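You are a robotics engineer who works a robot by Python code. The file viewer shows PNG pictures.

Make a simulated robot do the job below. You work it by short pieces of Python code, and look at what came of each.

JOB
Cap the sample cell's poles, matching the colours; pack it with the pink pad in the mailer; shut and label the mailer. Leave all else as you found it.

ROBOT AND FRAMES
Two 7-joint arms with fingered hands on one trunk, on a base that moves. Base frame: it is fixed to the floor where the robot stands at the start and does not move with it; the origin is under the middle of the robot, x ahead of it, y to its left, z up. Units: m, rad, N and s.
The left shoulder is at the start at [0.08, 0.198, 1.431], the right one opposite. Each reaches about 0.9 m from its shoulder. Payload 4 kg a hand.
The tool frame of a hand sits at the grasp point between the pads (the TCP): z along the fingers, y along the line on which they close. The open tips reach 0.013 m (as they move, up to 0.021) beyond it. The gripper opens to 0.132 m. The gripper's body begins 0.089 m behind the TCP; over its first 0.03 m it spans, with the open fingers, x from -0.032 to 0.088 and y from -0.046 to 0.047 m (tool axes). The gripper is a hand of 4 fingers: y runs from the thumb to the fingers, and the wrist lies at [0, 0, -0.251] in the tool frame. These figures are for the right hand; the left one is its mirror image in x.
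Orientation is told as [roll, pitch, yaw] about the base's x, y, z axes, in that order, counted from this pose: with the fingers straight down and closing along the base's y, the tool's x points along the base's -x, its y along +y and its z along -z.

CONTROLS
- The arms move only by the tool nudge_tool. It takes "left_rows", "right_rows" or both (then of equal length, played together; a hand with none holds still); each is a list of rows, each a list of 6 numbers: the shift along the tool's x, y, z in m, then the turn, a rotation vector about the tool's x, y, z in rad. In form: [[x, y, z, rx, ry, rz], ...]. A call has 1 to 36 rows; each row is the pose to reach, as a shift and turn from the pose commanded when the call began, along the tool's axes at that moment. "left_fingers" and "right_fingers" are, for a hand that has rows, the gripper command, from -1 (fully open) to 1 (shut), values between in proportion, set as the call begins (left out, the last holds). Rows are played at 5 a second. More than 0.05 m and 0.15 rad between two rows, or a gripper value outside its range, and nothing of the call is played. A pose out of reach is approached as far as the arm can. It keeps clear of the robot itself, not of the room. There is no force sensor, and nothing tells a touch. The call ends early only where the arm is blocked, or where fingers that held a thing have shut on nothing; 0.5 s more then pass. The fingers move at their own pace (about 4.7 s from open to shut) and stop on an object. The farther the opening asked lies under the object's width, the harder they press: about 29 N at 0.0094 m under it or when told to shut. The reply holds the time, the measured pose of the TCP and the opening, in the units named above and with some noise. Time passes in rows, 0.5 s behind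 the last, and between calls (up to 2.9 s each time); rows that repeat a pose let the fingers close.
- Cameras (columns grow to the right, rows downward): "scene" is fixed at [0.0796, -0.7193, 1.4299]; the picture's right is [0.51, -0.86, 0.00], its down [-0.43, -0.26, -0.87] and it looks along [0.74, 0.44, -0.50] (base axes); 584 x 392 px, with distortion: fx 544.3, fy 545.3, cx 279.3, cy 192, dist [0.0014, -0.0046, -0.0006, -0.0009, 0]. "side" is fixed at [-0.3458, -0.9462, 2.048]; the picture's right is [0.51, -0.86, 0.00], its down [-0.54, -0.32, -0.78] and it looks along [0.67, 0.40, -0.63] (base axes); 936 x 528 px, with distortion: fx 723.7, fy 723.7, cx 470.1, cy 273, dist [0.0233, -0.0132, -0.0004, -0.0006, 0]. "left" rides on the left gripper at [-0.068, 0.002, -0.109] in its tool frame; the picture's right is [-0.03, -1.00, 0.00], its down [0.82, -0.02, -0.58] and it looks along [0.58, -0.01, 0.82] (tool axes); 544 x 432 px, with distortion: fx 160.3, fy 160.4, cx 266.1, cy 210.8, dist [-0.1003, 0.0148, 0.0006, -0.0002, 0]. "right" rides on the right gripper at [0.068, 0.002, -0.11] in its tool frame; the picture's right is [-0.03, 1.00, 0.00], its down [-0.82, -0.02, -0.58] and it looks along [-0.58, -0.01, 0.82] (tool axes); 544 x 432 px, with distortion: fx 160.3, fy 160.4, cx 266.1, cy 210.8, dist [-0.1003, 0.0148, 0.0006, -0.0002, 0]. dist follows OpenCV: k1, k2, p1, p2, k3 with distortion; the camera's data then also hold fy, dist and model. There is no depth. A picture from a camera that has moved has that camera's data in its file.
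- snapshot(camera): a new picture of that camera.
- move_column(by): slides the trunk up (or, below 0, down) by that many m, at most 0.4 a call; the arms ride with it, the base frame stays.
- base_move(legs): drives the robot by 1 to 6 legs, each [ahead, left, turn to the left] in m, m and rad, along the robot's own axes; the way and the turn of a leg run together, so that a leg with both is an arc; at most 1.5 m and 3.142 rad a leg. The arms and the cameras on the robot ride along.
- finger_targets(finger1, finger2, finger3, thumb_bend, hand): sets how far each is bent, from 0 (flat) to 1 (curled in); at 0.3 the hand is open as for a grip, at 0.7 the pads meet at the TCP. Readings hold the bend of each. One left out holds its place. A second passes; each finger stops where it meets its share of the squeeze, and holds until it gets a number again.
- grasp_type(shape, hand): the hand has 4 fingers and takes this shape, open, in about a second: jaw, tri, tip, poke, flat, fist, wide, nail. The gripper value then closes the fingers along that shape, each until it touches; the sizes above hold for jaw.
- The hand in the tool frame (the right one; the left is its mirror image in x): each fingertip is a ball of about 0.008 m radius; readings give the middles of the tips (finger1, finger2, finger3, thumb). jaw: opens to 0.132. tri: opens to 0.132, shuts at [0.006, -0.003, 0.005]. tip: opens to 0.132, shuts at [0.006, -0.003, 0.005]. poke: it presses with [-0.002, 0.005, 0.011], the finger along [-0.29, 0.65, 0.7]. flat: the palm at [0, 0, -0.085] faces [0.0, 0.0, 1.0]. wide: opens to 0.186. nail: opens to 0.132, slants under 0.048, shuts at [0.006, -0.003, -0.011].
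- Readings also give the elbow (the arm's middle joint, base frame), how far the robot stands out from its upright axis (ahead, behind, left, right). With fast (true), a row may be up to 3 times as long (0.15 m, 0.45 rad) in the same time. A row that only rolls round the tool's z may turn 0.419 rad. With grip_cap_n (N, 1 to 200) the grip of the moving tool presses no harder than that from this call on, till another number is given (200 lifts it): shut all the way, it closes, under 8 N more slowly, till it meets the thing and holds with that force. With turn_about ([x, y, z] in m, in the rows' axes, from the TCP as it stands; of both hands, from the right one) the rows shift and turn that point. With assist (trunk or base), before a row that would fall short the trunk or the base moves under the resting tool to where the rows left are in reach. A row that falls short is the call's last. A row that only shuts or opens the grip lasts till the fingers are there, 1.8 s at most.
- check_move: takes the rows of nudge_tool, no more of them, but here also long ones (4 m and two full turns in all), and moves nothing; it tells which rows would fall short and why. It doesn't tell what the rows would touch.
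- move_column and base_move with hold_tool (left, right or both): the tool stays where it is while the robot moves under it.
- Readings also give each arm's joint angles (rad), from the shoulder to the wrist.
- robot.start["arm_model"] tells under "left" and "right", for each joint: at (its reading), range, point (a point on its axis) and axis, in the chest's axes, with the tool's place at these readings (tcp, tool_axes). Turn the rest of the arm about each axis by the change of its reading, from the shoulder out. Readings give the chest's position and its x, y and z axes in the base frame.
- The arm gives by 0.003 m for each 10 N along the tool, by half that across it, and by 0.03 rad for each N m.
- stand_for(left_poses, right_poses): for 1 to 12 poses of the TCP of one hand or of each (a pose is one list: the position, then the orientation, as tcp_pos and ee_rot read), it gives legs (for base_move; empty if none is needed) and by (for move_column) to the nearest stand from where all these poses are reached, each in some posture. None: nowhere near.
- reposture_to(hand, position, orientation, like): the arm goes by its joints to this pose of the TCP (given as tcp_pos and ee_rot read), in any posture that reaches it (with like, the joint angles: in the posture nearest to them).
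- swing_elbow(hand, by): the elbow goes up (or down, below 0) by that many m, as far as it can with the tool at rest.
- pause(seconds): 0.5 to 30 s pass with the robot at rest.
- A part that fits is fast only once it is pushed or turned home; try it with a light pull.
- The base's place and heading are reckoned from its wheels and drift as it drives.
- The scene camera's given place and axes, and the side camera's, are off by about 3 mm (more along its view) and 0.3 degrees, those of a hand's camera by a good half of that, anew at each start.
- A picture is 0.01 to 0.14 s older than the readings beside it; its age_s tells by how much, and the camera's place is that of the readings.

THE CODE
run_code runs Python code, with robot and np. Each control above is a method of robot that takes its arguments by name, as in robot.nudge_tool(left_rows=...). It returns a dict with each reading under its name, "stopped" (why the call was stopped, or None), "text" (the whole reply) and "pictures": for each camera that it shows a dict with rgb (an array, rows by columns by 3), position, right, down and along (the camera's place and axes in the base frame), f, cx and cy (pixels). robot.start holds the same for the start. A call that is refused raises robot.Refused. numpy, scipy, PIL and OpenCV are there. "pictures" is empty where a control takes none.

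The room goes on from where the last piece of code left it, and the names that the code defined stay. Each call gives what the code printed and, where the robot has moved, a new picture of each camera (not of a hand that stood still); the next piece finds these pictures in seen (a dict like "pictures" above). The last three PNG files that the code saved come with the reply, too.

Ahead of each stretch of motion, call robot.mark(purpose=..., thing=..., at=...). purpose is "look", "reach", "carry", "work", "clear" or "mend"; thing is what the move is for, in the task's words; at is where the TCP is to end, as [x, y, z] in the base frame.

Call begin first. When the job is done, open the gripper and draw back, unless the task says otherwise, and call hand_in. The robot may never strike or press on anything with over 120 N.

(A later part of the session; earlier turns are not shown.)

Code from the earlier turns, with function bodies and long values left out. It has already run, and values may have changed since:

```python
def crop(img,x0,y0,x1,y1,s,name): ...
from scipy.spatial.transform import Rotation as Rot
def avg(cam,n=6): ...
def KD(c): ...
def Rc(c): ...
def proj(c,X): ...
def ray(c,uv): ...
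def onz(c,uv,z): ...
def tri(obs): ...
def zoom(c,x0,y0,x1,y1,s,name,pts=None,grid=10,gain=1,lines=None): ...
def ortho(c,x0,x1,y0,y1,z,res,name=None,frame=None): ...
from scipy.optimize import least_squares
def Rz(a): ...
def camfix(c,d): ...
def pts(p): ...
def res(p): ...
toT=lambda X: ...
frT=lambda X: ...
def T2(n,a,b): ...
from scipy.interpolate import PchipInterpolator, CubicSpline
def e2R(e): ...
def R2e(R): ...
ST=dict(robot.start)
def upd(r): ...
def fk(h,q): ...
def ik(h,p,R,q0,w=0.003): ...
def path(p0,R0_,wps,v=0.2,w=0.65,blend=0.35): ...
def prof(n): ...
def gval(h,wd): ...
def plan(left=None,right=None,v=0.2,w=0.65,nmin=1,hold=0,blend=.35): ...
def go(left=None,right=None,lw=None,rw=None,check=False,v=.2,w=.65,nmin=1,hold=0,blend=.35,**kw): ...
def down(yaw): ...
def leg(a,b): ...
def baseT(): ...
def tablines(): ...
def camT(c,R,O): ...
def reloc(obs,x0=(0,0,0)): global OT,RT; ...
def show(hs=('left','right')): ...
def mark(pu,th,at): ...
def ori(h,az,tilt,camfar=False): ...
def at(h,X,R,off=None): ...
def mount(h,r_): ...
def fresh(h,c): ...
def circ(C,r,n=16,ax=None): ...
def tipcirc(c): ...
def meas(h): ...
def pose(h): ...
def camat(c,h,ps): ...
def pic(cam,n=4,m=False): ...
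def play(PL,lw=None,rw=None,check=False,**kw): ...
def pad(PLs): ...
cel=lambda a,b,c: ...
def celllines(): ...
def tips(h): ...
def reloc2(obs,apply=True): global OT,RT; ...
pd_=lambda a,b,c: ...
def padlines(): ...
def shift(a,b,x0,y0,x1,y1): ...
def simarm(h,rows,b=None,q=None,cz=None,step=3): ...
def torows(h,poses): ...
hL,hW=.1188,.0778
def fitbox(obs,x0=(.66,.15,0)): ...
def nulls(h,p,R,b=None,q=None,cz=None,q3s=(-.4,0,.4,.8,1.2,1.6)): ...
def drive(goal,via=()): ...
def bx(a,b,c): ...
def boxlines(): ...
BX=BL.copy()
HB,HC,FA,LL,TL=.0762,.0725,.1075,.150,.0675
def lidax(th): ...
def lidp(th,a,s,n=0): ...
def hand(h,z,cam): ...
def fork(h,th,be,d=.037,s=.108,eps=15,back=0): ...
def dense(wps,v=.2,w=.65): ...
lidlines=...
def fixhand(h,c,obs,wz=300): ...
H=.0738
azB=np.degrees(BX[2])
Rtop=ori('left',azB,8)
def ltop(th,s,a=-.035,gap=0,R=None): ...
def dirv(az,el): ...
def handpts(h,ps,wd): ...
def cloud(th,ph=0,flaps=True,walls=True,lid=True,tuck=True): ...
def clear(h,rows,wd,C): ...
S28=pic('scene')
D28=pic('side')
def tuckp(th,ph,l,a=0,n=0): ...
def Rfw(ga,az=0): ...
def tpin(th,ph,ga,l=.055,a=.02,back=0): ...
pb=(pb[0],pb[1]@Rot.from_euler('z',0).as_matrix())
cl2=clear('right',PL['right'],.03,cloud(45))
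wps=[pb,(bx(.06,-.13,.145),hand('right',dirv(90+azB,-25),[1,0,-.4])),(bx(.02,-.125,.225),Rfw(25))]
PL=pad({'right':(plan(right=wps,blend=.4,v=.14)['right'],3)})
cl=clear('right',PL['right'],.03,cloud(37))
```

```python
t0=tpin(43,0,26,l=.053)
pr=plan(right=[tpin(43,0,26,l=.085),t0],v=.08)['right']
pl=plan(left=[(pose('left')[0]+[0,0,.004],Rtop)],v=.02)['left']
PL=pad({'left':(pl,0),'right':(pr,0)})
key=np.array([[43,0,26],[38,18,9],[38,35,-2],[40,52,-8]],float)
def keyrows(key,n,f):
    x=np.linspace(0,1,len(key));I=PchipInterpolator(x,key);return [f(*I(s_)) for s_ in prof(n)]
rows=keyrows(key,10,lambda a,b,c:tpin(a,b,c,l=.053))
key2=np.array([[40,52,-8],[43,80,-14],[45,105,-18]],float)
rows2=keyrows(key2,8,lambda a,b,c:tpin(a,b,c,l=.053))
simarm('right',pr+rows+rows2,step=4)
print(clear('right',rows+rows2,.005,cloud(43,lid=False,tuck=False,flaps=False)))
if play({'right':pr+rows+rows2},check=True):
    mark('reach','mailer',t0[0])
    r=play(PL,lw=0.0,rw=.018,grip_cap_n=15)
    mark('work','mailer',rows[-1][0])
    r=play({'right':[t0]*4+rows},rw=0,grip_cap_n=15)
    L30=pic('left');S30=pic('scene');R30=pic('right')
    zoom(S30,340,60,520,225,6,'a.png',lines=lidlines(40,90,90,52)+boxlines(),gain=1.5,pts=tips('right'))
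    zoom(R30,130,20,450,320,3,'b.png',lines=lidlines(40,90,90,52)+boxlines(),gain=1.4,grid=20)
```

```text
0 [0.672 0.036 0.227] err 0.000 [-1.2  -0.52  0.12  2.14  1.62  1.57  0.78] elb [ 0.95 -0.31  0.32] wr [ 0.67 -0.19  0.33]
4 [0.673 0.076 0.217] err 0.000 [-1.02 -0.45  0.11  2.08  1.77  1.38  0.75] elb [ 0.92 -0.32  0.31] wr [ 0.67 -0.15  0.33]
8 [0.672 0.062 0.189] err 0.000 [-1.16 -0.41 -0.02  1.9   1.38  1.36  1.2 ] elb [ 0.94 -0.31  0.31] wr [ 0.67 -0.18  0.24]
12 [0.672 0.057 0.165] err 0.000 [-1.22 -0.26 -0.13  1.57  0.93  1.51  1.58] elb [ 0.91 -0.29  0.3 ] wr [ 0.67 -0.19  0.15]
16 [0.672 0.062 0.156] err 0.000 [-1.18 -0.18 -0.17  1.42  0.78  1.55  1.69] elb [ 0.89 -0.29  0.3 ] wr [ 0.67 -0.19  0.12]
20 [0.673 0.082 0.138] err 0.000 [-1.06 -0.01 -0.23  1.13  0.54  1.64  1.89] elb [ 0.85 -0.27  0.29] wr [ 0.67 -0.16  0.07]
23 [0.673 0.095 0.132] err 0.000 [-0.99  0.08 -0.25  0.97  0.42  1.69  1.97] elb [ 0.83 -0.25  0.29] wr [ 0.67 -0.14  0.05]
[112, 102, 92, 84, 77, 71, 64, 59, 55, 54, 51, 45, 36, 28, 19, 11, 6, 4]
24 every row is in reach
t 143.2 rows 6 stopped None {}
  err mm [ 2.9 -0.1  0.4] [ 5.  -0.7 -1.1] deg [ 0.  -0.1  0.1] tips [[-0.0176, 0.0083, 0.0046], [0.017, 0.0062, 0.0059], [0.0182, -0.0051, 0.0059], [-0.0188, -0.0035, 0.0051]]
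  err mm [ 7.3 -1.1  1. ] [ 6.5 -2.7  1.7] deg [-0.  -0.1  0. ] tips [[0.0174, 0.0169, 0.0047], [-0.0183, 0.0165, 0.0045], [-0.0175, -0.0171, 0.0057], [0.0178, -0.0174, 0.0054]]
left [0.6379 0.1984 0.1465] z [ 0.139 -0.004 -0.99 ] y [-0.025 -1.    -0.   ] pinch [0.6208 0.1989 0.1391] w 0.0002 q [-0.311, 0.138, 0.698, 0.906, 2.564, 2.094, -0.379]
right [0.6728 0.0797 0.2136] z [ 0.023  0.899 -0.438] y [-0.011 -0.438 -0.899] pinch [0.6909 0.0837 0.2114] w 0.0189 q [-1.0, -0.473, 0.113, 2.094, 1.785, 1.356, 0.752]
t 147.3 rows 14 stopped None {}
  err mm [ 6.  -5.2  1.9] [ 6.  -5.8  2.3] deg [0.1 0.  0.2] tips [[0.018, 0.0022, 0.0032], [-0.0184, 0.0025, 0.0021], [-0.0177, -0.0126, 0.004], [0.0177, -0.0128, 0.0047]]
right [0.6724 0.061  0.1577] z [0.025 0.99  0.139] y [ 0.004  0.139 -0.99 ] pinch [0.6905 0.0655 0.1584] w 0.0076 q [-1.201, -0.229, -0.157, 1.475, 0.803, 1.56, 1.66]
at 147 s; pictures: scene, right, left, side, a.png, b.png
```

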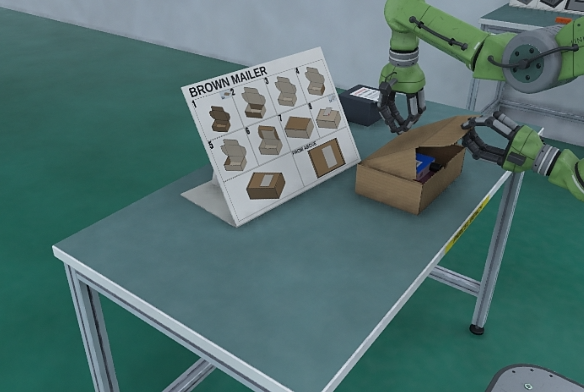

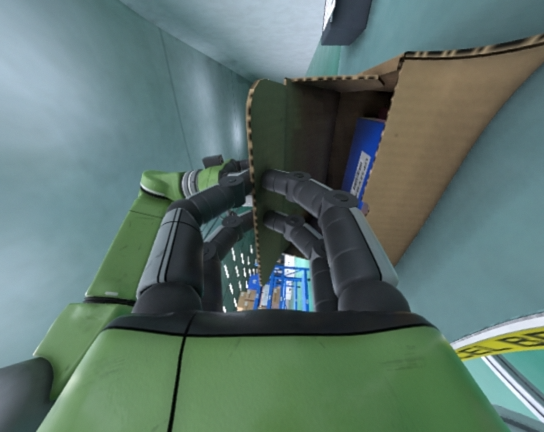

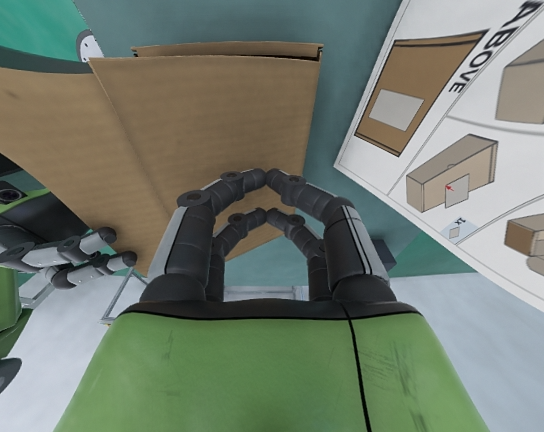

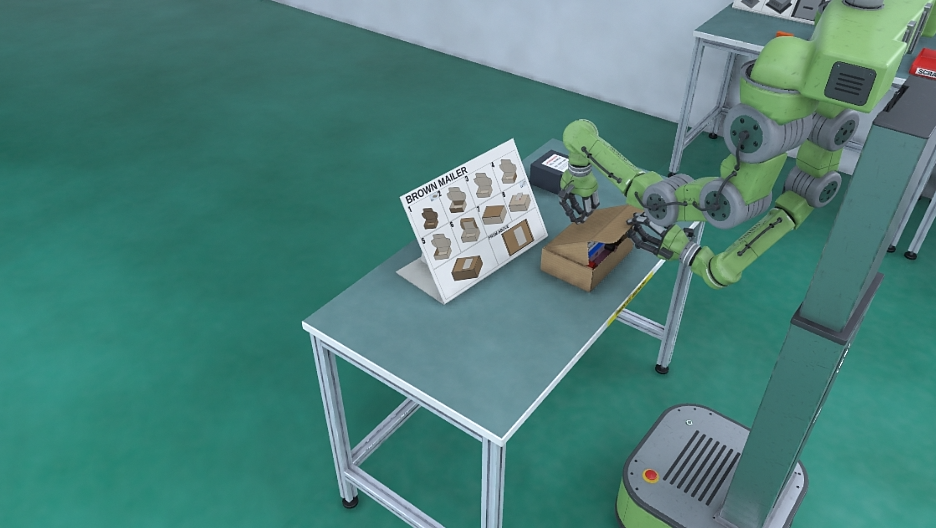

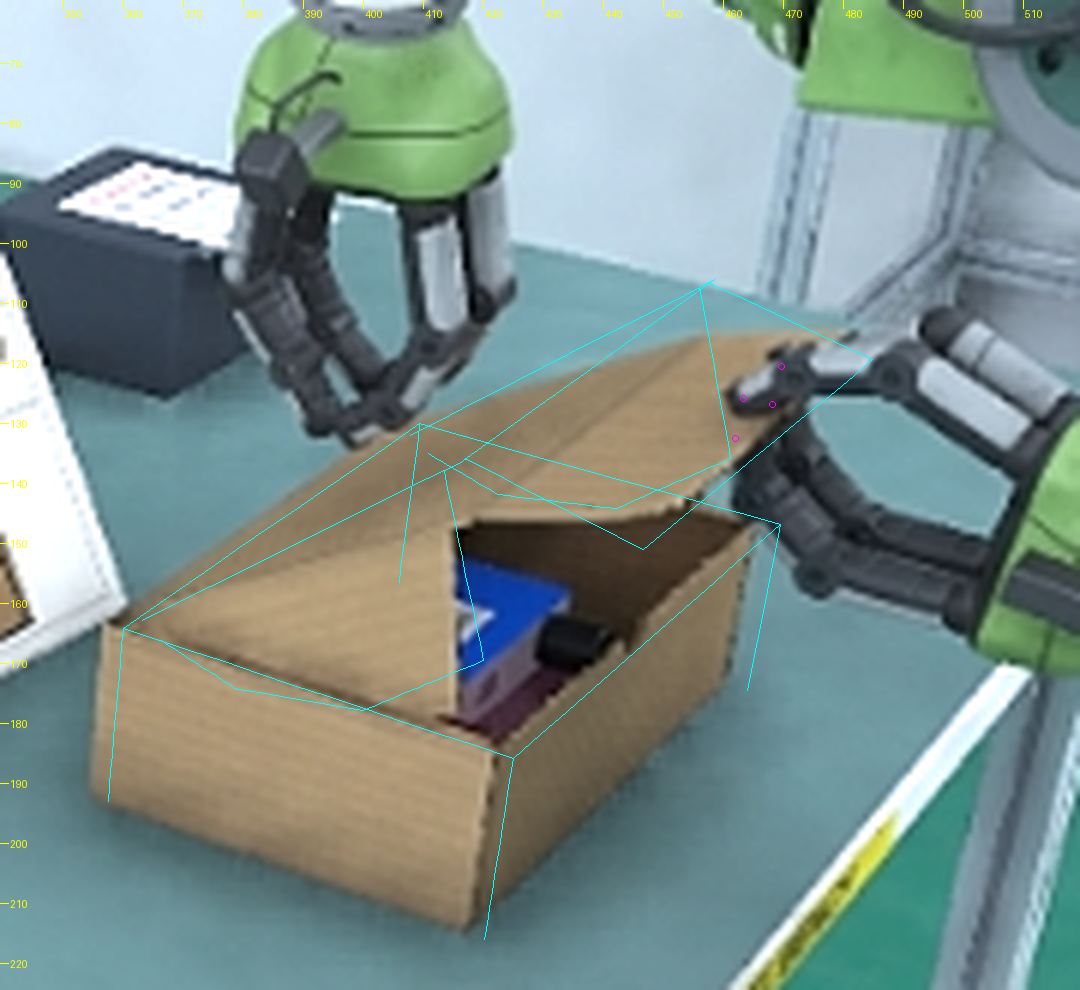

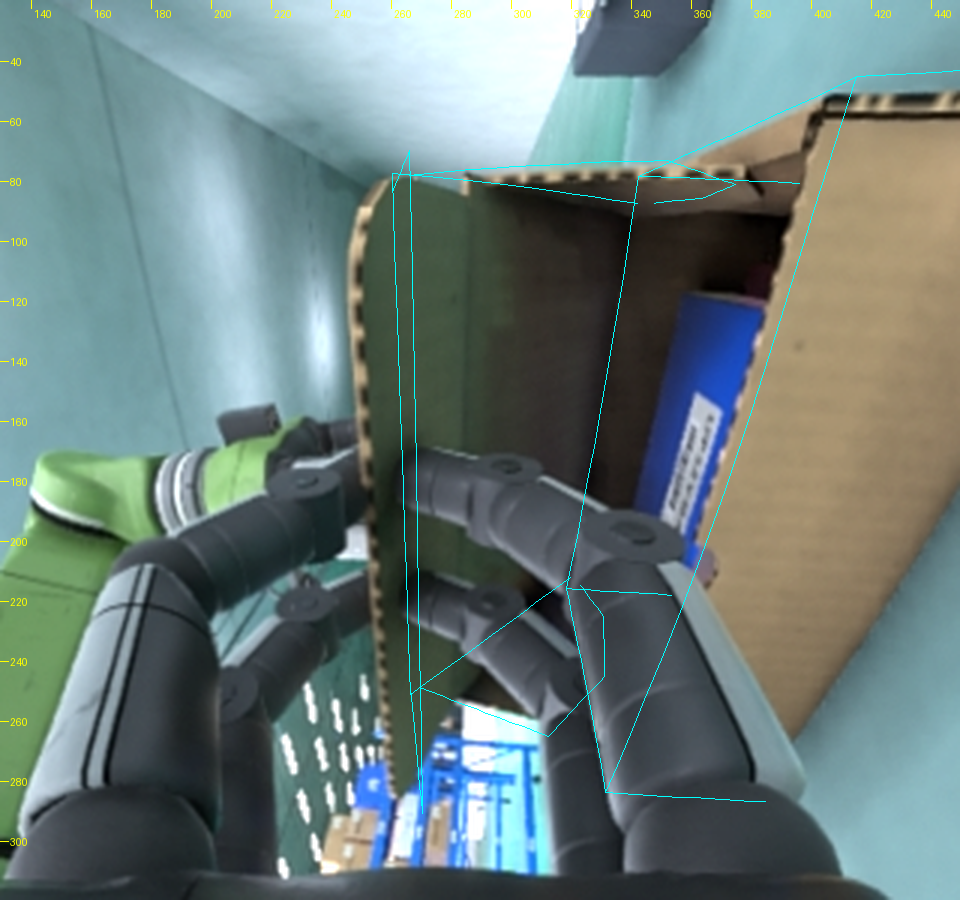

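```python
def fitstate(obs,x0):
    global BX
    B0=BX.copy()
    def f(p):
        global BX
        BX=p[:3];return np.concatenate([proj(c,g(p[3],p[4]))[0]-uv for c,g,uv in obs]+[[.001*(p[3]-x0[0]),.001*(p[4]-x0[1])]])
    s=least_squares(f,np.r_[B0,x0],x_scale=[.01,.01,.05,5,5]);BX=s.x[:3].copy();print('box',BX[:2],np.degrees(BX[2]).round(2),'th,ph',s.x[3:].round(1),s.fun[:-2].round(1).reshape(-1,2).tolist());return s.x[3:]
K=lambda *a:(lambda t,p:bx(*a))
th,ph=fitstate([(S30,K(-hL,-hW,0),(417.2,215)),(S30,K(-hL,hW,0),(354.5,191.3)),(S30,K(-hL,-hW,H),(421.7,184.6)),(S30,K(-hL,hW,H),(356.8,163)),(S30,K(hL,-hW,0),(460.3,173.5)),
 (R30,K(hL,-hW,H),(404,50.5)),(R30,lambda t,p:lidp(t,FA,.146),(285,78.5)),(S30,lambda t,p:lidp(t,-FA,.146),(414.5,146.7)),(R30,lambda t,p:lidp(t,FA,.12,.065),(379,76.5))],(30,18))
pp=meas('right');off=np.array([.0065,-.0015,.001]);tc=(np.array(ST['right_fingertips']).mean(0))@pp[1].T+pp[0]-off
rel=(tc-lidp(th,0,LL))@Rz(BX[2]);print(rel,np.hypot(rel[1],rel[2]),np.degrees(np.arctan2(rel[2],-rel[1])))
for ph in (15,20,25): print(ph,proj(R30,[tuckp(th,ph,TL,.075),tuckp(th,ph,TL,-.06)]).ravel())
zoom(L30,0,30,400,330,3,'a.png',lines=lidlines(th,90,90,20)+boxlines(),gain=1.2,grid=20)
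print(ST['right_bend'])
```

```text
box [0.654  0.1656] -1.19 th,ph [30.9 18. ] [[-0.5, -0.1], [-0.3, 0.8], [-0.4, 0.2], [-0.2, 0.4], [0.1, 0.0], [0.6, 0.7], [0.7, -1.3], [1.1, 0.0], [-0.8, 0.1]]
[ 0.02   -0.0526  0.0143] 0.054528125924637516 15.1626181816723
15 [243.5283 130.506  257.146  272.7615]
20 [252.9297 130.7026 262.3315 274.4916]
25 [263.0901 130.8261 267.7843 275.8227]
[0.73, 0.73, 0.68, 0.67]
at 147 s; pictures: a.png
```

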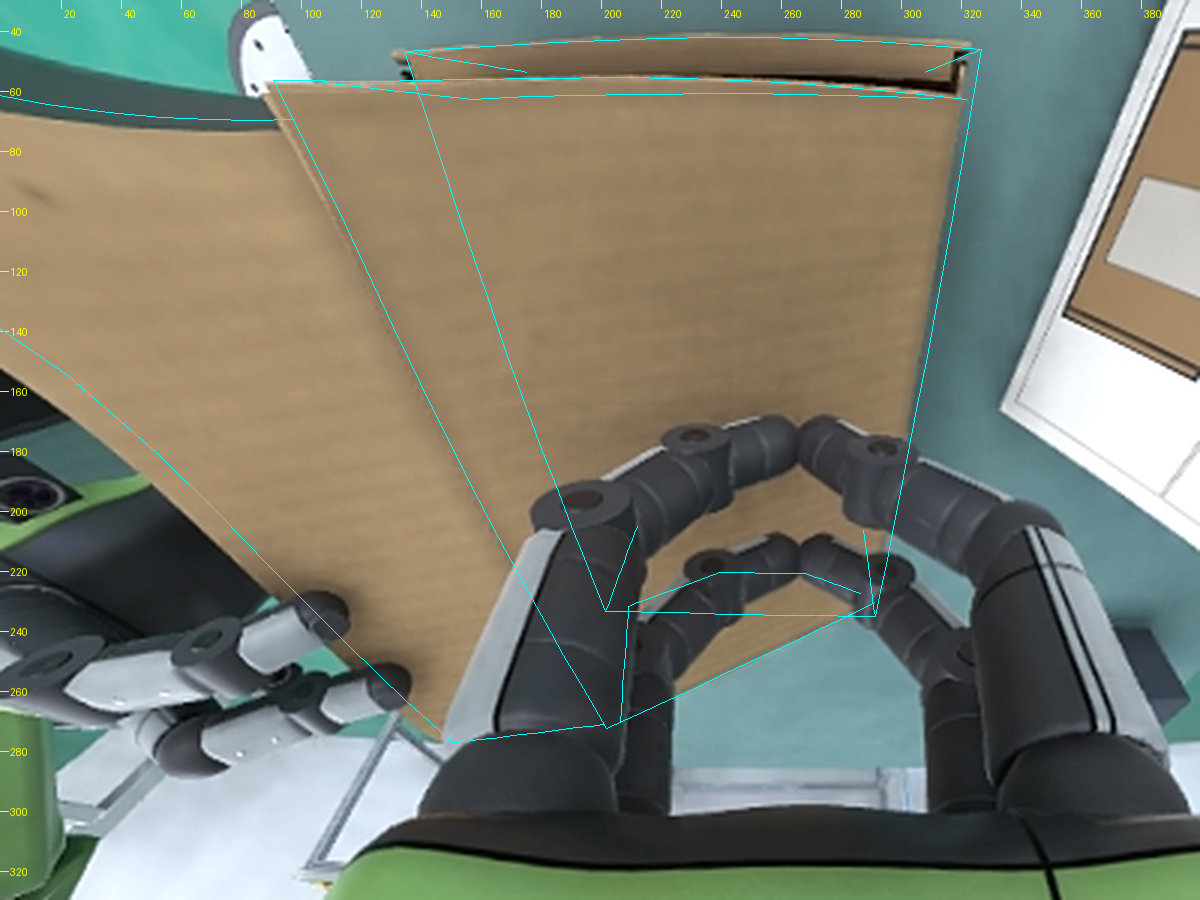

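```python
Rbr=ori('left',90+np.degrees(BX[2]),7,camfar=True)
NP=np.array([.018,0,.005])
br=lambda b_,c_,a_=.012:(bx(a_,b_,c_)-Rbr@NP,Rbr)
wps=[br(.093,.125),br(.094,.064),br(hW+.0098,.062)]
PL=plan(left=wps,v=.12,w=.72,blend=.4)
cl=clear('left',PL['left'],.04,cloud(31,17));print(cl)
if play(PL,check=True):
    mark('work','mailer',wps[-1][0])
    r=play(PL,lw=.04)
    azB=np.degrees(BX[2])
    key=np.array([[33,30,-10],[37,47,-12],[41,68,-14]],float)
    rows=[(p+[0,.003,-.003],R) for p,R in keyrows(key,8,lambda a,b,c:tpin(a,b,c,l=.0545))]
    print(pose('right')[0],[p for p,R in rows])
    if r['stopped'] is None and play({'right':rows},check=True):
        mark('work','mailer',rows[-1][0])
        r=play({'right':rows},rw=0,grip_cap_n=26)
    L31=pic('left');S31=pic('scene');R31=pic('right')
    zoom(S31,340,60,520,225,6,'a.png',lines=lidlines(41,90,90,68)+boxlines(),gain=1.5,pts=tips('right'))
```

```text
[12, 14, 16, 18, 19, 21, 24, 27, 30, 34, 38, 39, 28, 11, 7, 1]
16 every row is in reach
t 150.9 rows 16 stopped None {}
  err mm [ 3.5 -1.4  1. ] [ 5.2 -1.7  0. ] deg [ 0.2 -0.1  0.3] tips [[-0.0178, 0.0276, 0.005], [0.0179, 0.0281, 0.0046], [0.0186, -0.0277, 0.0064], [-0.0189, -0.0277, 0.0052]]
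left [0.6682 0.2702 0.0692] z [ 0.003  0.122 -0.993] y [-1.     0.021  0.   ] pinch [0.6686 0.2886 0.0664] w 0.0397 q [-0.4, 0.597, 0.311, 0.45, 2.662, 1.475, -1.571]
[0.6724 0.061  0.1577] [array([0.6718, 0.0598, 0.1534]), array([0.6718, 0.0612, 0.1527]), array([0.6719, 0.0634, 0.1514]), array([0.6719, 0.066 , 0.1498]), array([0.672 , 0.0691, 0.1477]), array([0.6721, 0.0729, 0.1453]), array([0.6721, 0.0761, 0.1434]), array([0.6722, 0.0778, 0.1425])]
8 every row is in reach
t 152.9 rows 8 stopped None {}
  err mm [ 6.1 -4.6  0.8] [ 5.9 -3.5  0.1] deg [ 0.2 -0.   0.2] tips [[0.018, 0.0036, 0.0026], [-0.0184, 0.0025, 0.0021], [-0.0181, -0.0087, 0.0018], [0.0179, -0.0094, 0.0027]]
right [0.6722 0.0778 0.1425] z [0.02  0.97  0.242] y [ 0.005  0.242 -0.97 ] pinch [0.6903 0.0822 0.1437] w 0.0095 q [-1.094, -0.082, -0.211, 1.22, 0.586, 1.618, 1.85]
at 153 s; pictures: scene, right, left, side, a.png
```

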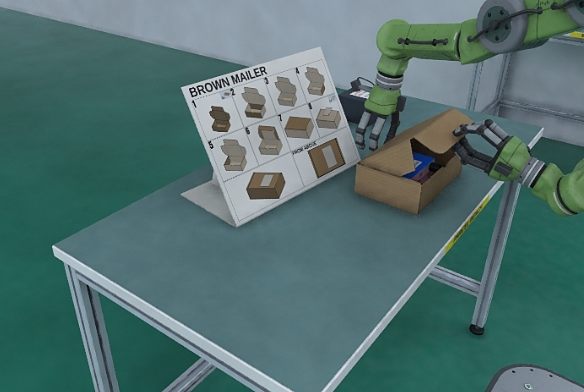

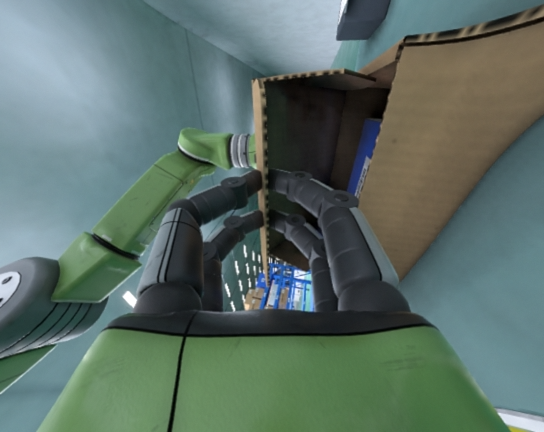

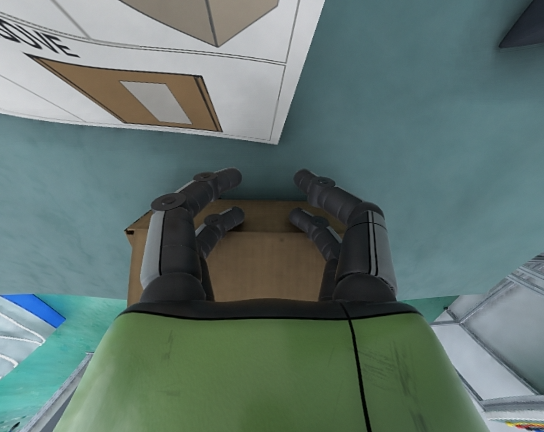

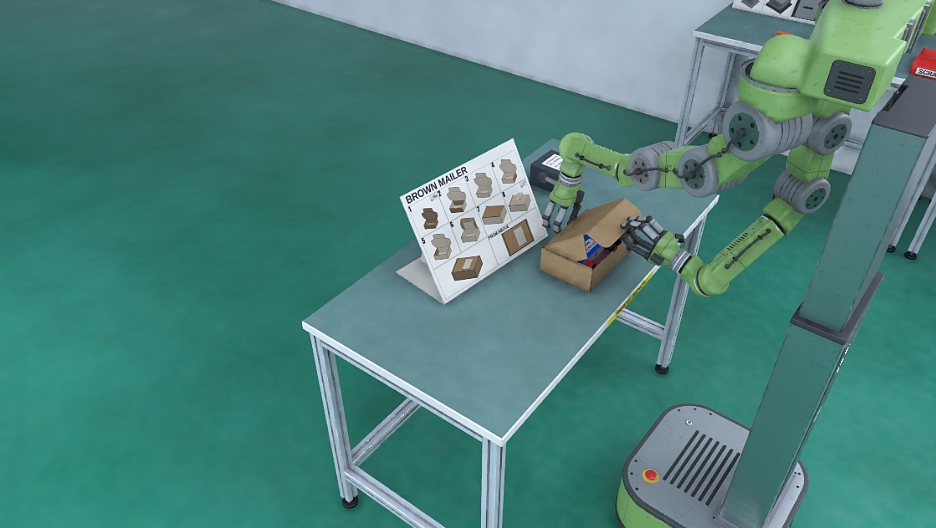

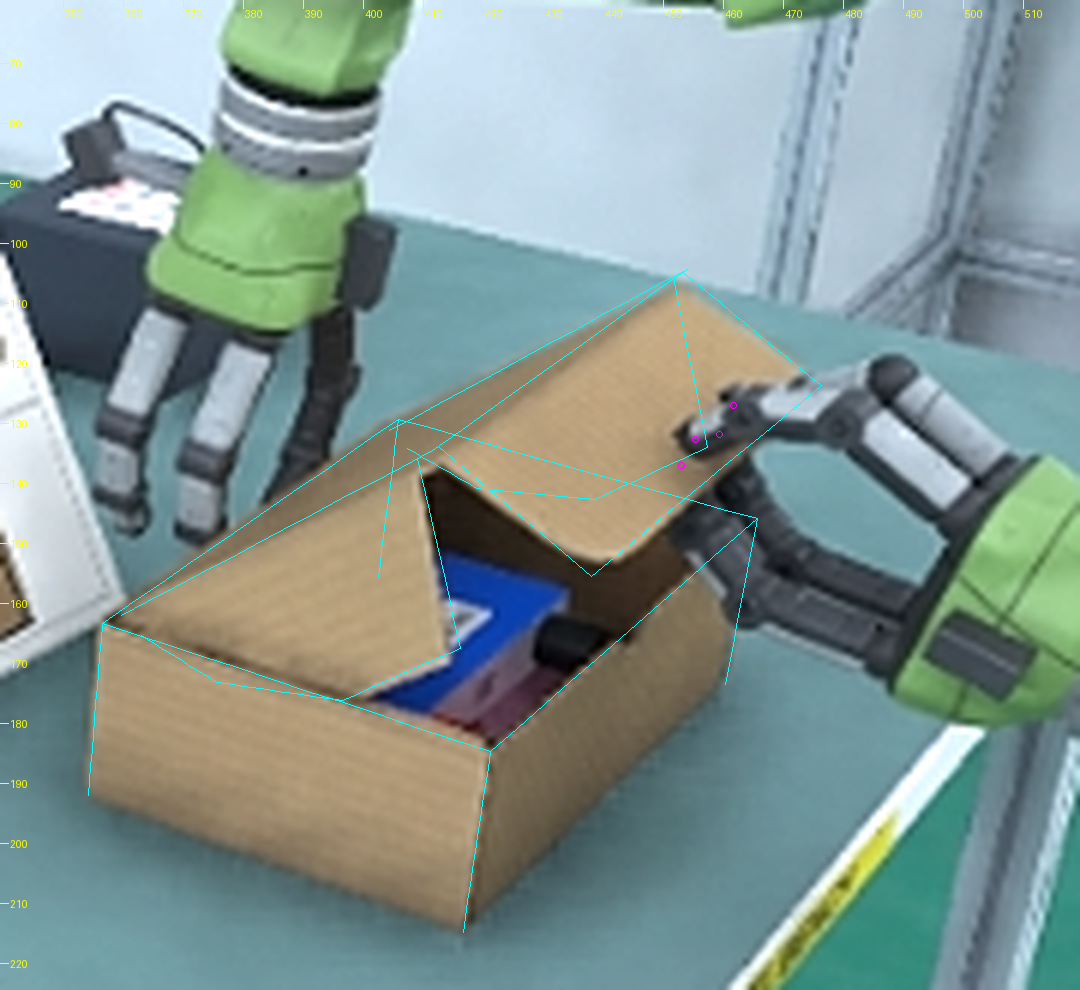

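```python
key=np.array([[41,68,-14],[44,88,-15],[47,108,-15]],float)
rows=[(p+np.array([0,.003,-.003])*(1-.5*k/7),R) for k,(p,R) in enumerate(keyrows(key,8,lambda a,b,c:tpin(a,b,c,l=.0545)))]
print(clear('right',rows,.005,cloud(43,lid=False,tuck=False,flaps=False)))
if play({'right':rows},check=True):
    mark('work','mailer',rows[-1][0])
    r=play({'right':rows},rw=0,grip_cap_n=10)
    L32=pic('left');S32=pic('scene');R32=pic('right')
    zoom(S32,340,60,520,225,6,'a.png',lines=lidlines(47,90,90,108)+boxlines(),gain=1.5,pts=tips('right'))
    zoom(R32,150,10,450,320,3.5,'b.png',lines=lidlines(47,90,90,108)+boxlines(),gain=1.6,grid=20)
```

```text
[31, 27, 22, 17, 12, 8, 4, 2]
8 every row is in reach
t 155.0 rows 8 stopped None {}
  err mm [ 6.  -6.2  2.7] [ 4.9 -5.7  2.2] deg [1.  0.1 0.7] tips [[0.0189, 0.0073, 0.0047], [-0.0181, 0.0067, 0.005], [-0.0181, -0.0106, 0.0021], [0.0187, -0.0085, 0.003]]
right [0.6728 0.1093 0.1322] z [0.02  0.966 0.259] y [ 0.005  0.259 -0.966] pinch [0.6909 0.1138 0.1335] w 0.0084 q [-0.951, 0.016, -0.227, 1.068, 0.463, 1.564, 2.004]
at 155 s; pictures: scene, right, side, a.png, b.png
```

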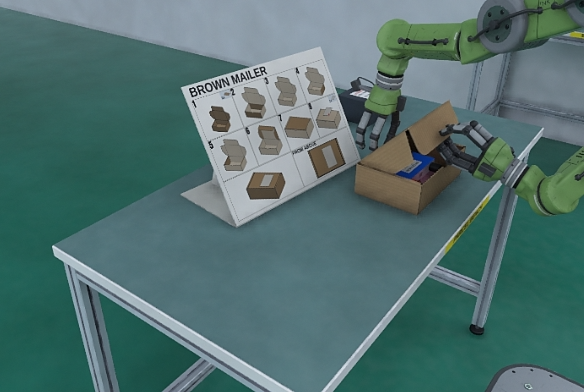

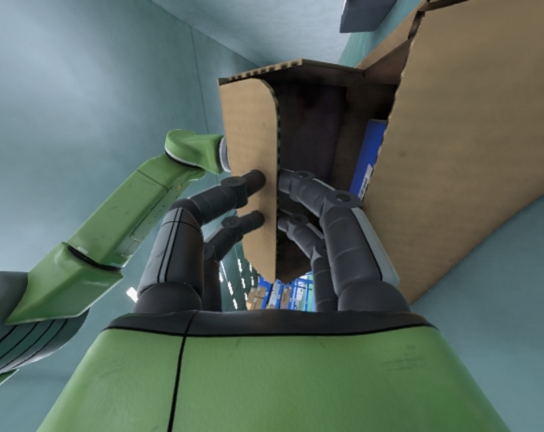

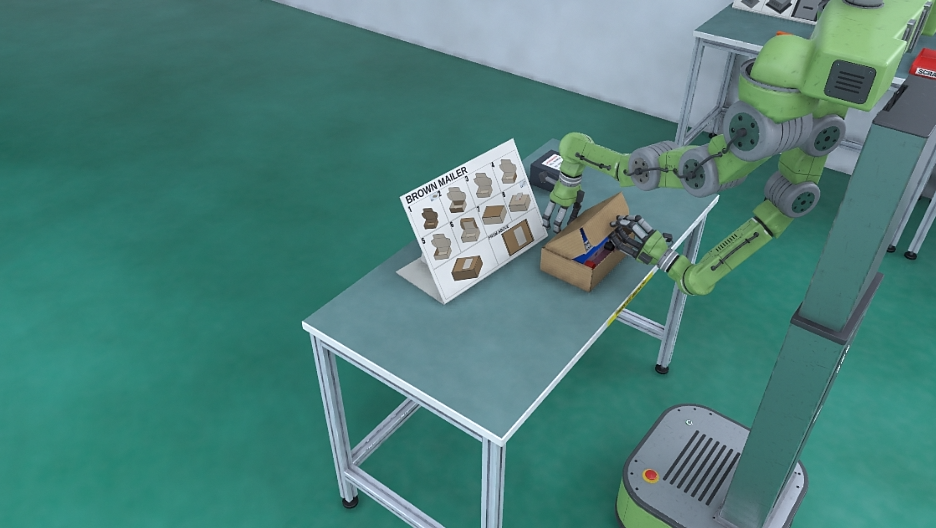

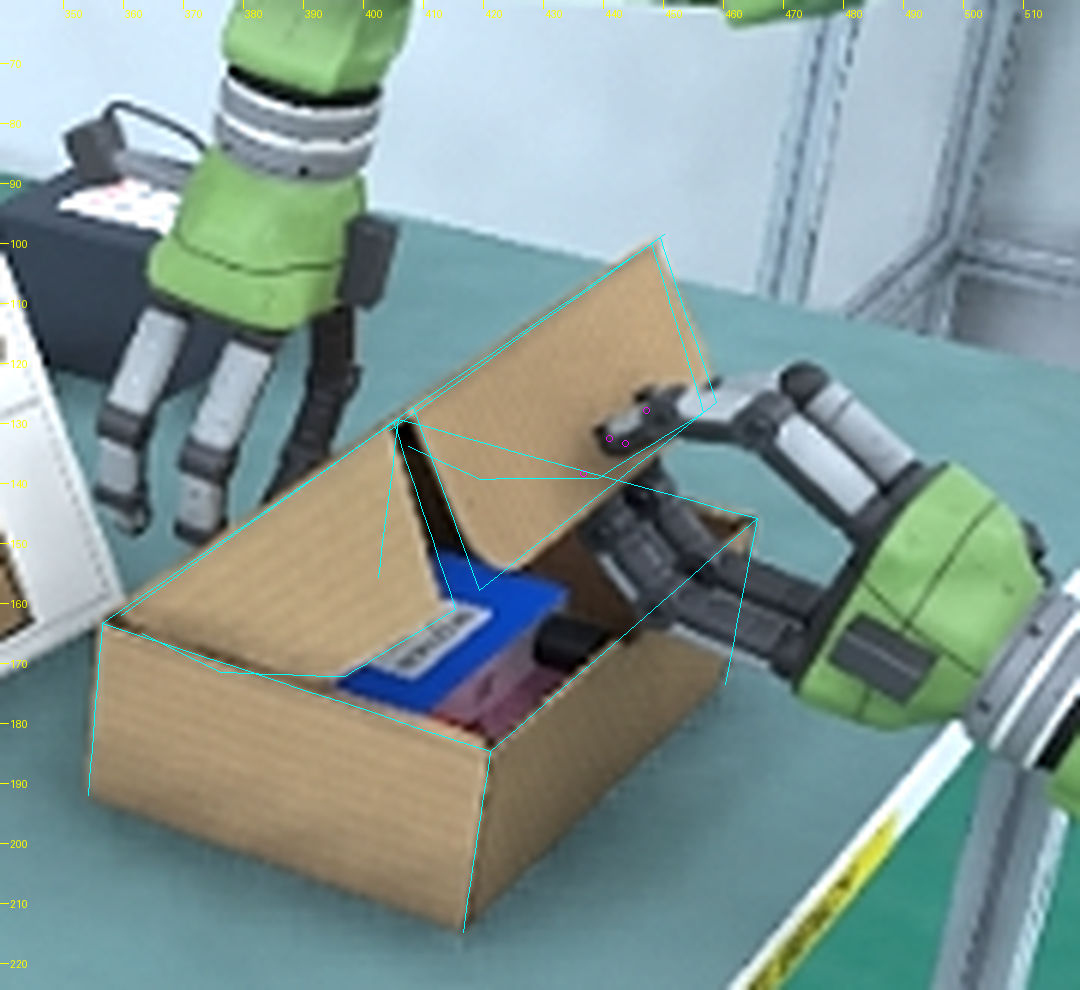

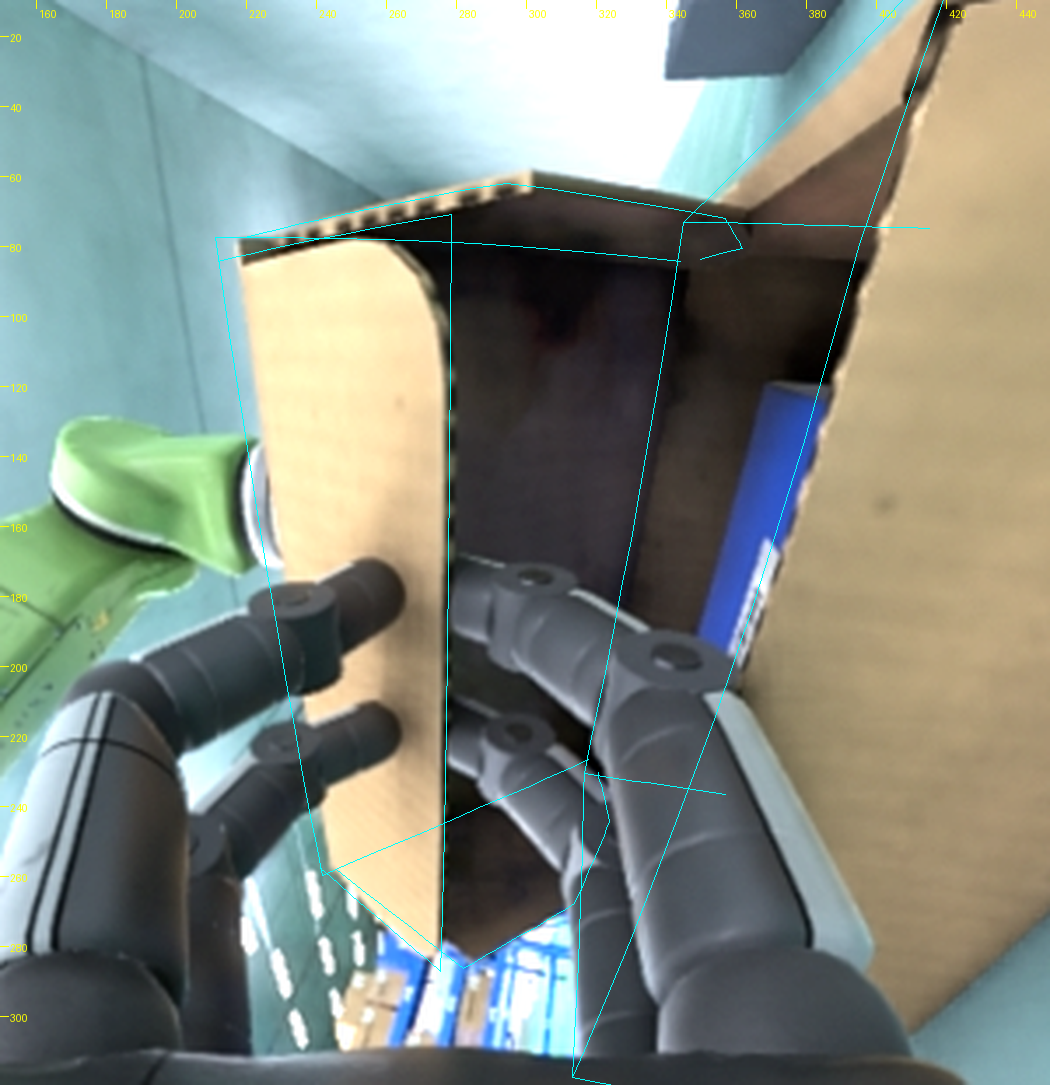

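```python
def lpress(th,s=.10,a=.0,gap=0): return lidp(th,a,s,-(.0095+gap))-Rbr@NP,Rbr
pr=keyrows(np.array([[47,106,-14],[44,95,-7],[42,86,0]],float),5,lambda a,b,c:tpin(a,b,c,l=.0545))
pl=plan(left=[br(.092,.11),lpress(43,gap=.015),lpress(43)],v=.12)['left']
PL=pad({'left':(pl,2),'right':(pr,0)})
print(clear('left',pl,.04,cloud(42,86)))
if play(PL,check=True):
    mark('reach','mailer',pl[-1][0])
    r=play(PL)
    wps=[tpin(42,78,5,l=.083),(bx(.02,-.122,.128),Rfw(20))]
    PL=pad({'right':(plan(right=wps,v=.08)['right'],2)})
    print(clear('right',PL['right'],.02,cloud(43,lid=False,tuck=False,flaps=False)))
    if play(PL,check=True):
        mark('clear','mailer',wps[-1][0])
        r=play(PL,rw=.02)
    L33=pic('left');S33=pic('scene');R33=pic('right')
    zoom(S33,340,60,520,225,6,'a.png',lines=lidlines(43,90,90,80)+boxlines(),gain=1.5,pts=tips('right'))
    zoom(R33,150,10,450,320,3.5,'b.png',lines=lidlines(43,90,90,80)+boxlines(),gain=1.3,grid=20)
```

```text
[2, 9, 23, 26, 24, 21, 18, 9, 2]
11 every row is in reach
t 157.7 rows 11 stopped None {}
  err mm [ 6.  -2.5  3. ] [ 4.8 -1.8  1.9] deg [ 0.3 -0.1  0.3] tips [[-0.0178, 0.0276, 0.005], [0.0177, 0.028, 0.0053], [0.018, -0.0284, 0.005], [-0.0189, -0.0277, 0.0052]]
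  err mm [ 6.5 -5.5  3.8] [ 5.4 -4.4  4.5] deg [0.7 0.1 0.5] tips [[0.0179, 0.0058, 0.0055], [-0.018, 0.0061, 0.0058], [-0.0181, -0.0106, 0.0021], [0.0187, -0.0085, 0.003]]
left [0.6546 0.1924 0.1553] z [ 0.003  0.122 -0.993] y [-1.     0.021  0.   ] pinch [0.655  0.2108 0.1525] w 0.0401 q [-0.443, 0.012, 0.904, 0.819, 2.435, 1.983, -1.773]
right [0.6724 0.0857 0.1355] z [ 0.021  1.    -0.   ] y [ 0. -0. -1.] pinch [0.6905 0.0903 0.1355] w 0.008 q [-1.082, -0.239, -0.127, 1.492, 0.955, 1.326, 1.702]
[26, 26, 27, 30, 33, 40, 46, 48]
8 every row is in reach
t 160.6 rows 8 stopped None {}
  err mm [6.6 0.2 1.7] [ 6.5 -1.6  1. ] deg [ 0.1 -0.   0. ] tips [[0.0179, 0.0177, 0.0052], [-0.0183, 0.0179, 0.0056], [-0.0181, -0.0168, 0.006], [0.0179, -0.017, 0.0049]]
right [0.6715 0.0432 0.128 ] z [ 0.02   0.939 -0.342] y [-0.007 -0.342 -0.94 ] pinch [0.6896 0.0475 0.1263] w 0.0182 q [-1.213, -0.424, -0.016, 1.806, 1.478, 1.37, 1.258]
at 161 s; pictures: scene, right, left, side, a.png, b.png
```

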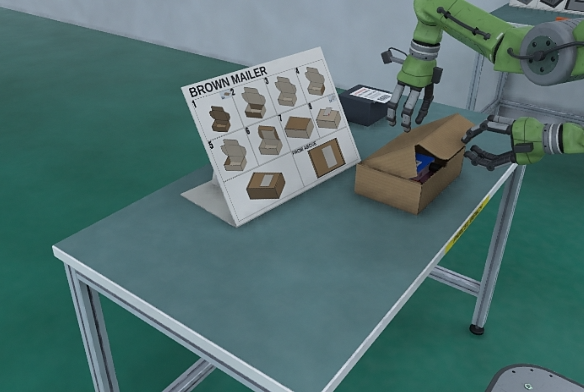

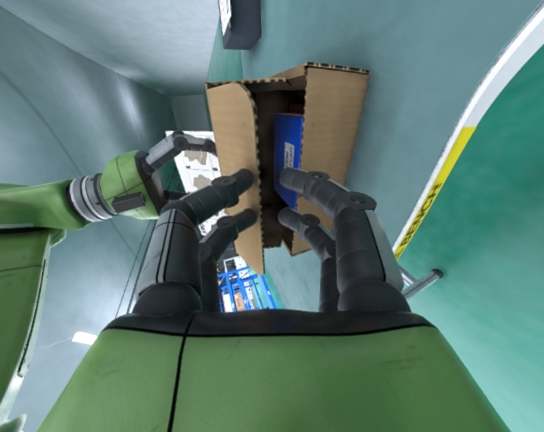

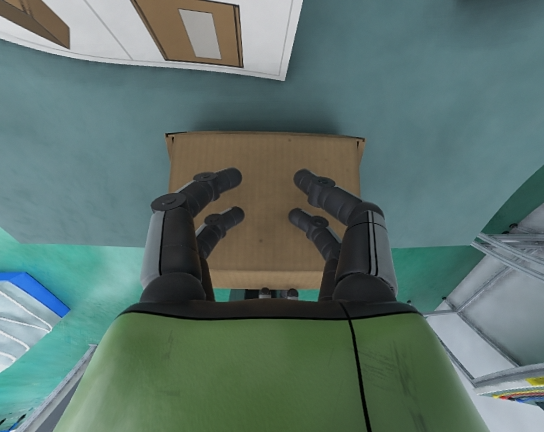

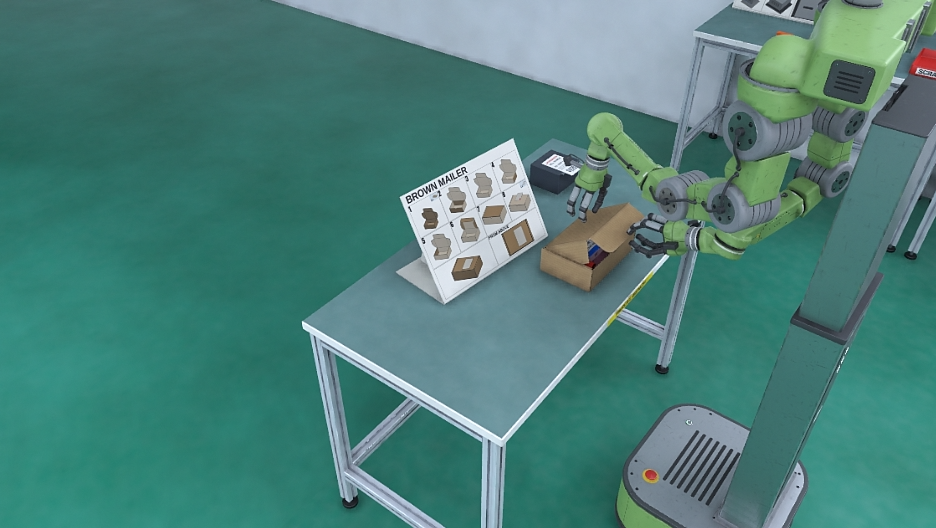

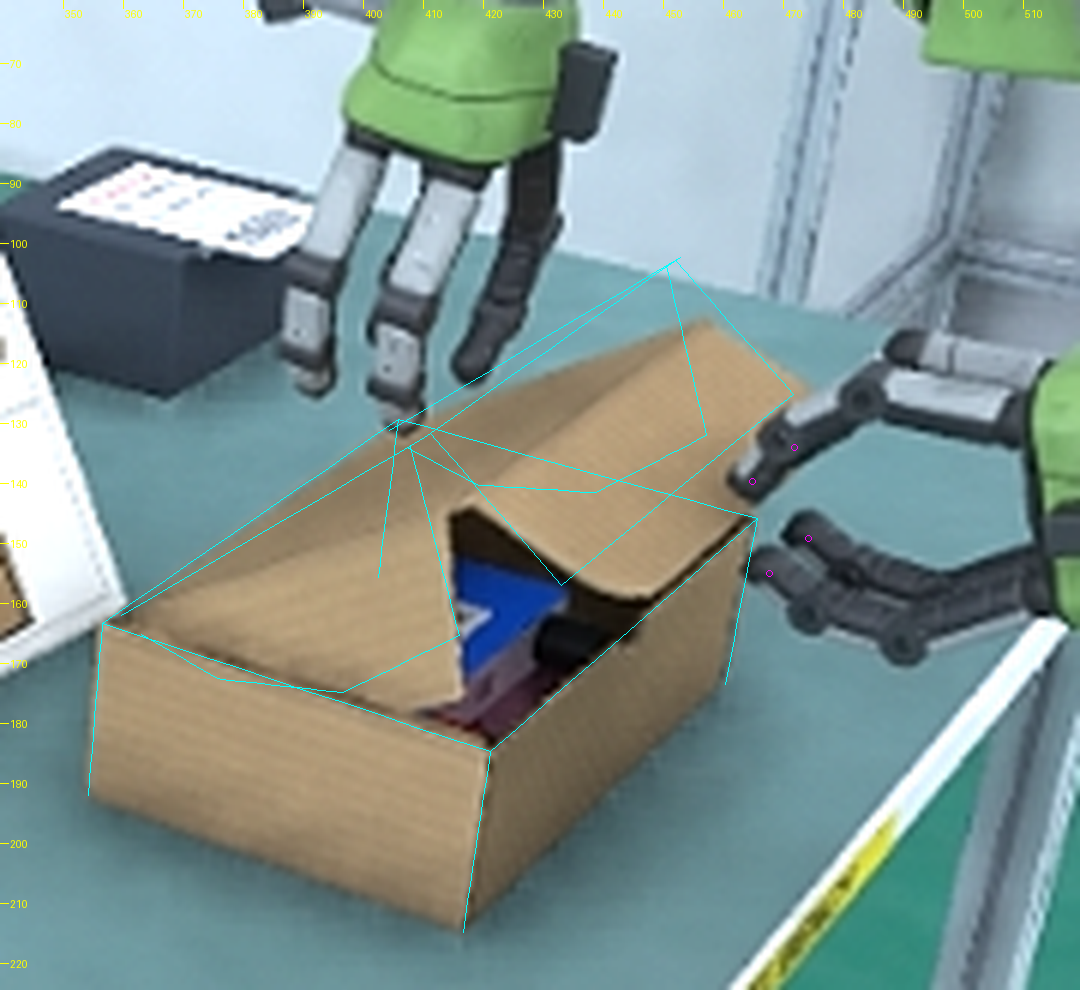

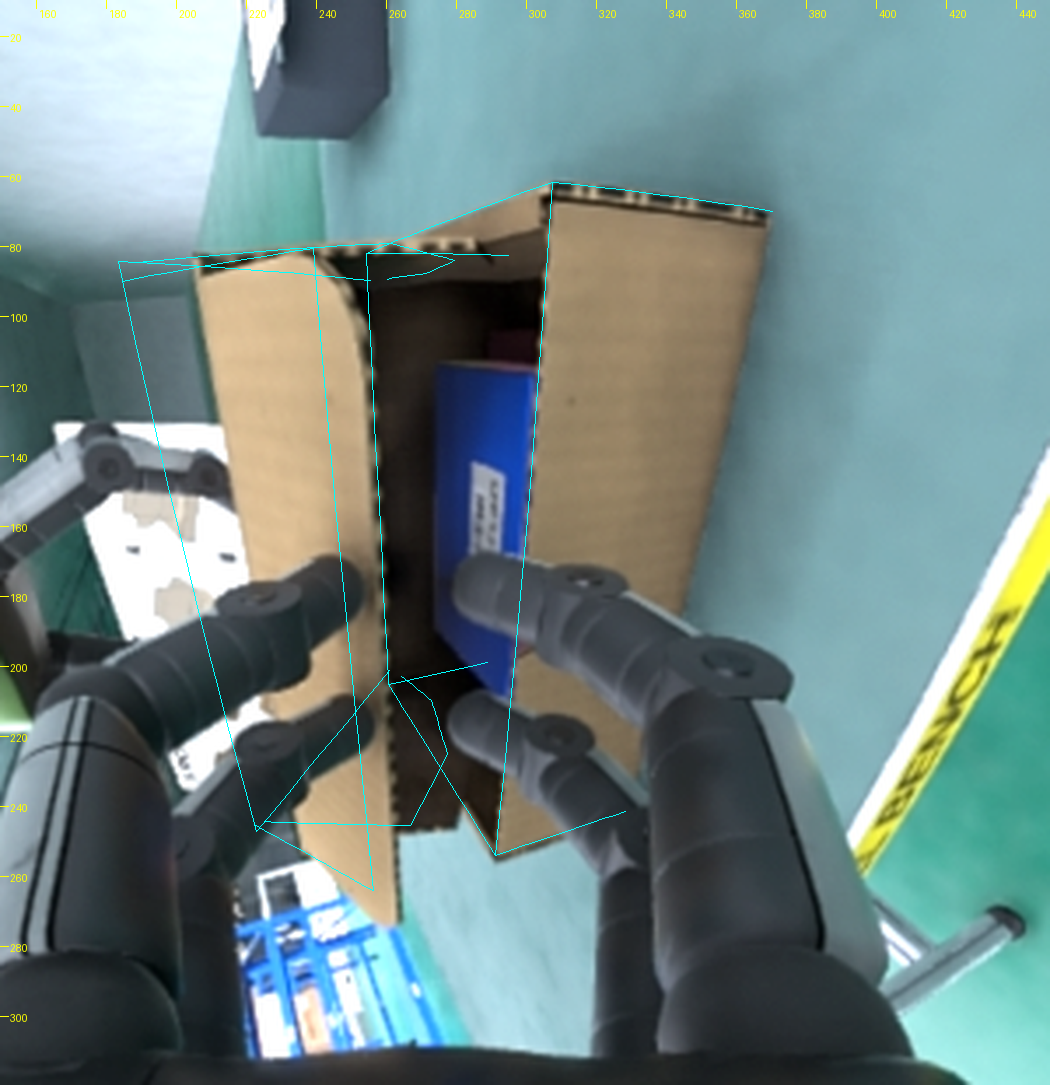

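```python
th,ph=fitstate([(S33,K(-hL,-hW,0),(416.8,215)),(S33,K(-hL,hW,0),(354.3,191.6)),(S33,K(-hL,-hW,H),(421.3,184.6)),(S33,K(-hL,hW,H),(356.6,163.2)),(S33,K(hL,-hW,0),(460.3,173.5)),
 (R33,K(hL,-hW,H),(307,61.5)),(R33,K(-hL,-hW,H),(291.3,255.5)),(R33,K(hL,-hW,0),(369.5,70)),(R33,lambda t,p:lidp(t,FA,.146),(204.5,82.5)),(S33,lambda t,p:lidp(t,-FA,.146),(414,144.5)),(R33,lambda t,p:lidp(t,FA,.12,.065),(286,79.5))],(33,57))
for ph in (52,56,60,64): print(ph,proj(R33,[tuckp(th,ph,TL,.075),tuckp(th,ph,TL,-.06)]).ravel())
T=tips('right');print((T-bx(0,0,0))@Rz(BX[2]))
for ph in (56,60):
    ea,es,en=lidax(th);f=np.radians(ph);et=np.cos(f)*es+np.sin(f)*en;nt=-np.sin(f)*es+np.cos(f)*en
    print(ph,[( round((t-lidp(th,0,LL))@et,4),round((t-lidp(th,0,LL))@nt,4)) for t in T])
zoom(R33,215,150,315,240,10,'b.png',gain=1.5)
zoom(L33,150,115,380,310,5,'a.png',lines=lidlines(th,90,90,57)+boxlines(),gain=1.3)
```

```text
box [0.6535 0.1651] -0.98 th,ph [34. 57.] [[0.2, 0.1], [0.1, 0.8], [0.3, 0.4], [0.1, 0.4], [0.1, 0.1], [0.3, 0.5], [-0.1, -1.1], [0.8, 0.2], [2.3, -0.4], [0.3, -1.2], [-1.9, -0.0]]
52 [249.1631 125.9206 259.4627 258.9359]
56 [254.9037 125.164  262.6865 256.7462]
60 [260.0789 124.4325 265.6422 254.4426]
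64 [264.6731 123.7277 268.3165 252.0486]
[[ 0.038  -0.1229  0.1096]
 [ 0.0018 -0.1224  0.1093]
 [ 0.0021 -0.1102  0.1417]
 [ 0.0381 -0.1113  0.1423]]
56 [(np.float64(0.087), np.float64(0.0159)), (np.float64(0.0867), np.float64(0.0163)), (np.float64(0.0632), np.float64(-0.0092)), (np.float64(0.064), np.float64(-0.0101))]
60 [(np.float64(0.0879), np.float64(0.0098)), (np.float64(0.0876), np.float64(0.0102)), (np.float64(0.0624), np.float64(-0.0136)), (np.float64(0.0631), np.float64(-0.0146))]
at 161 s; pictures: b.png, a.png
```

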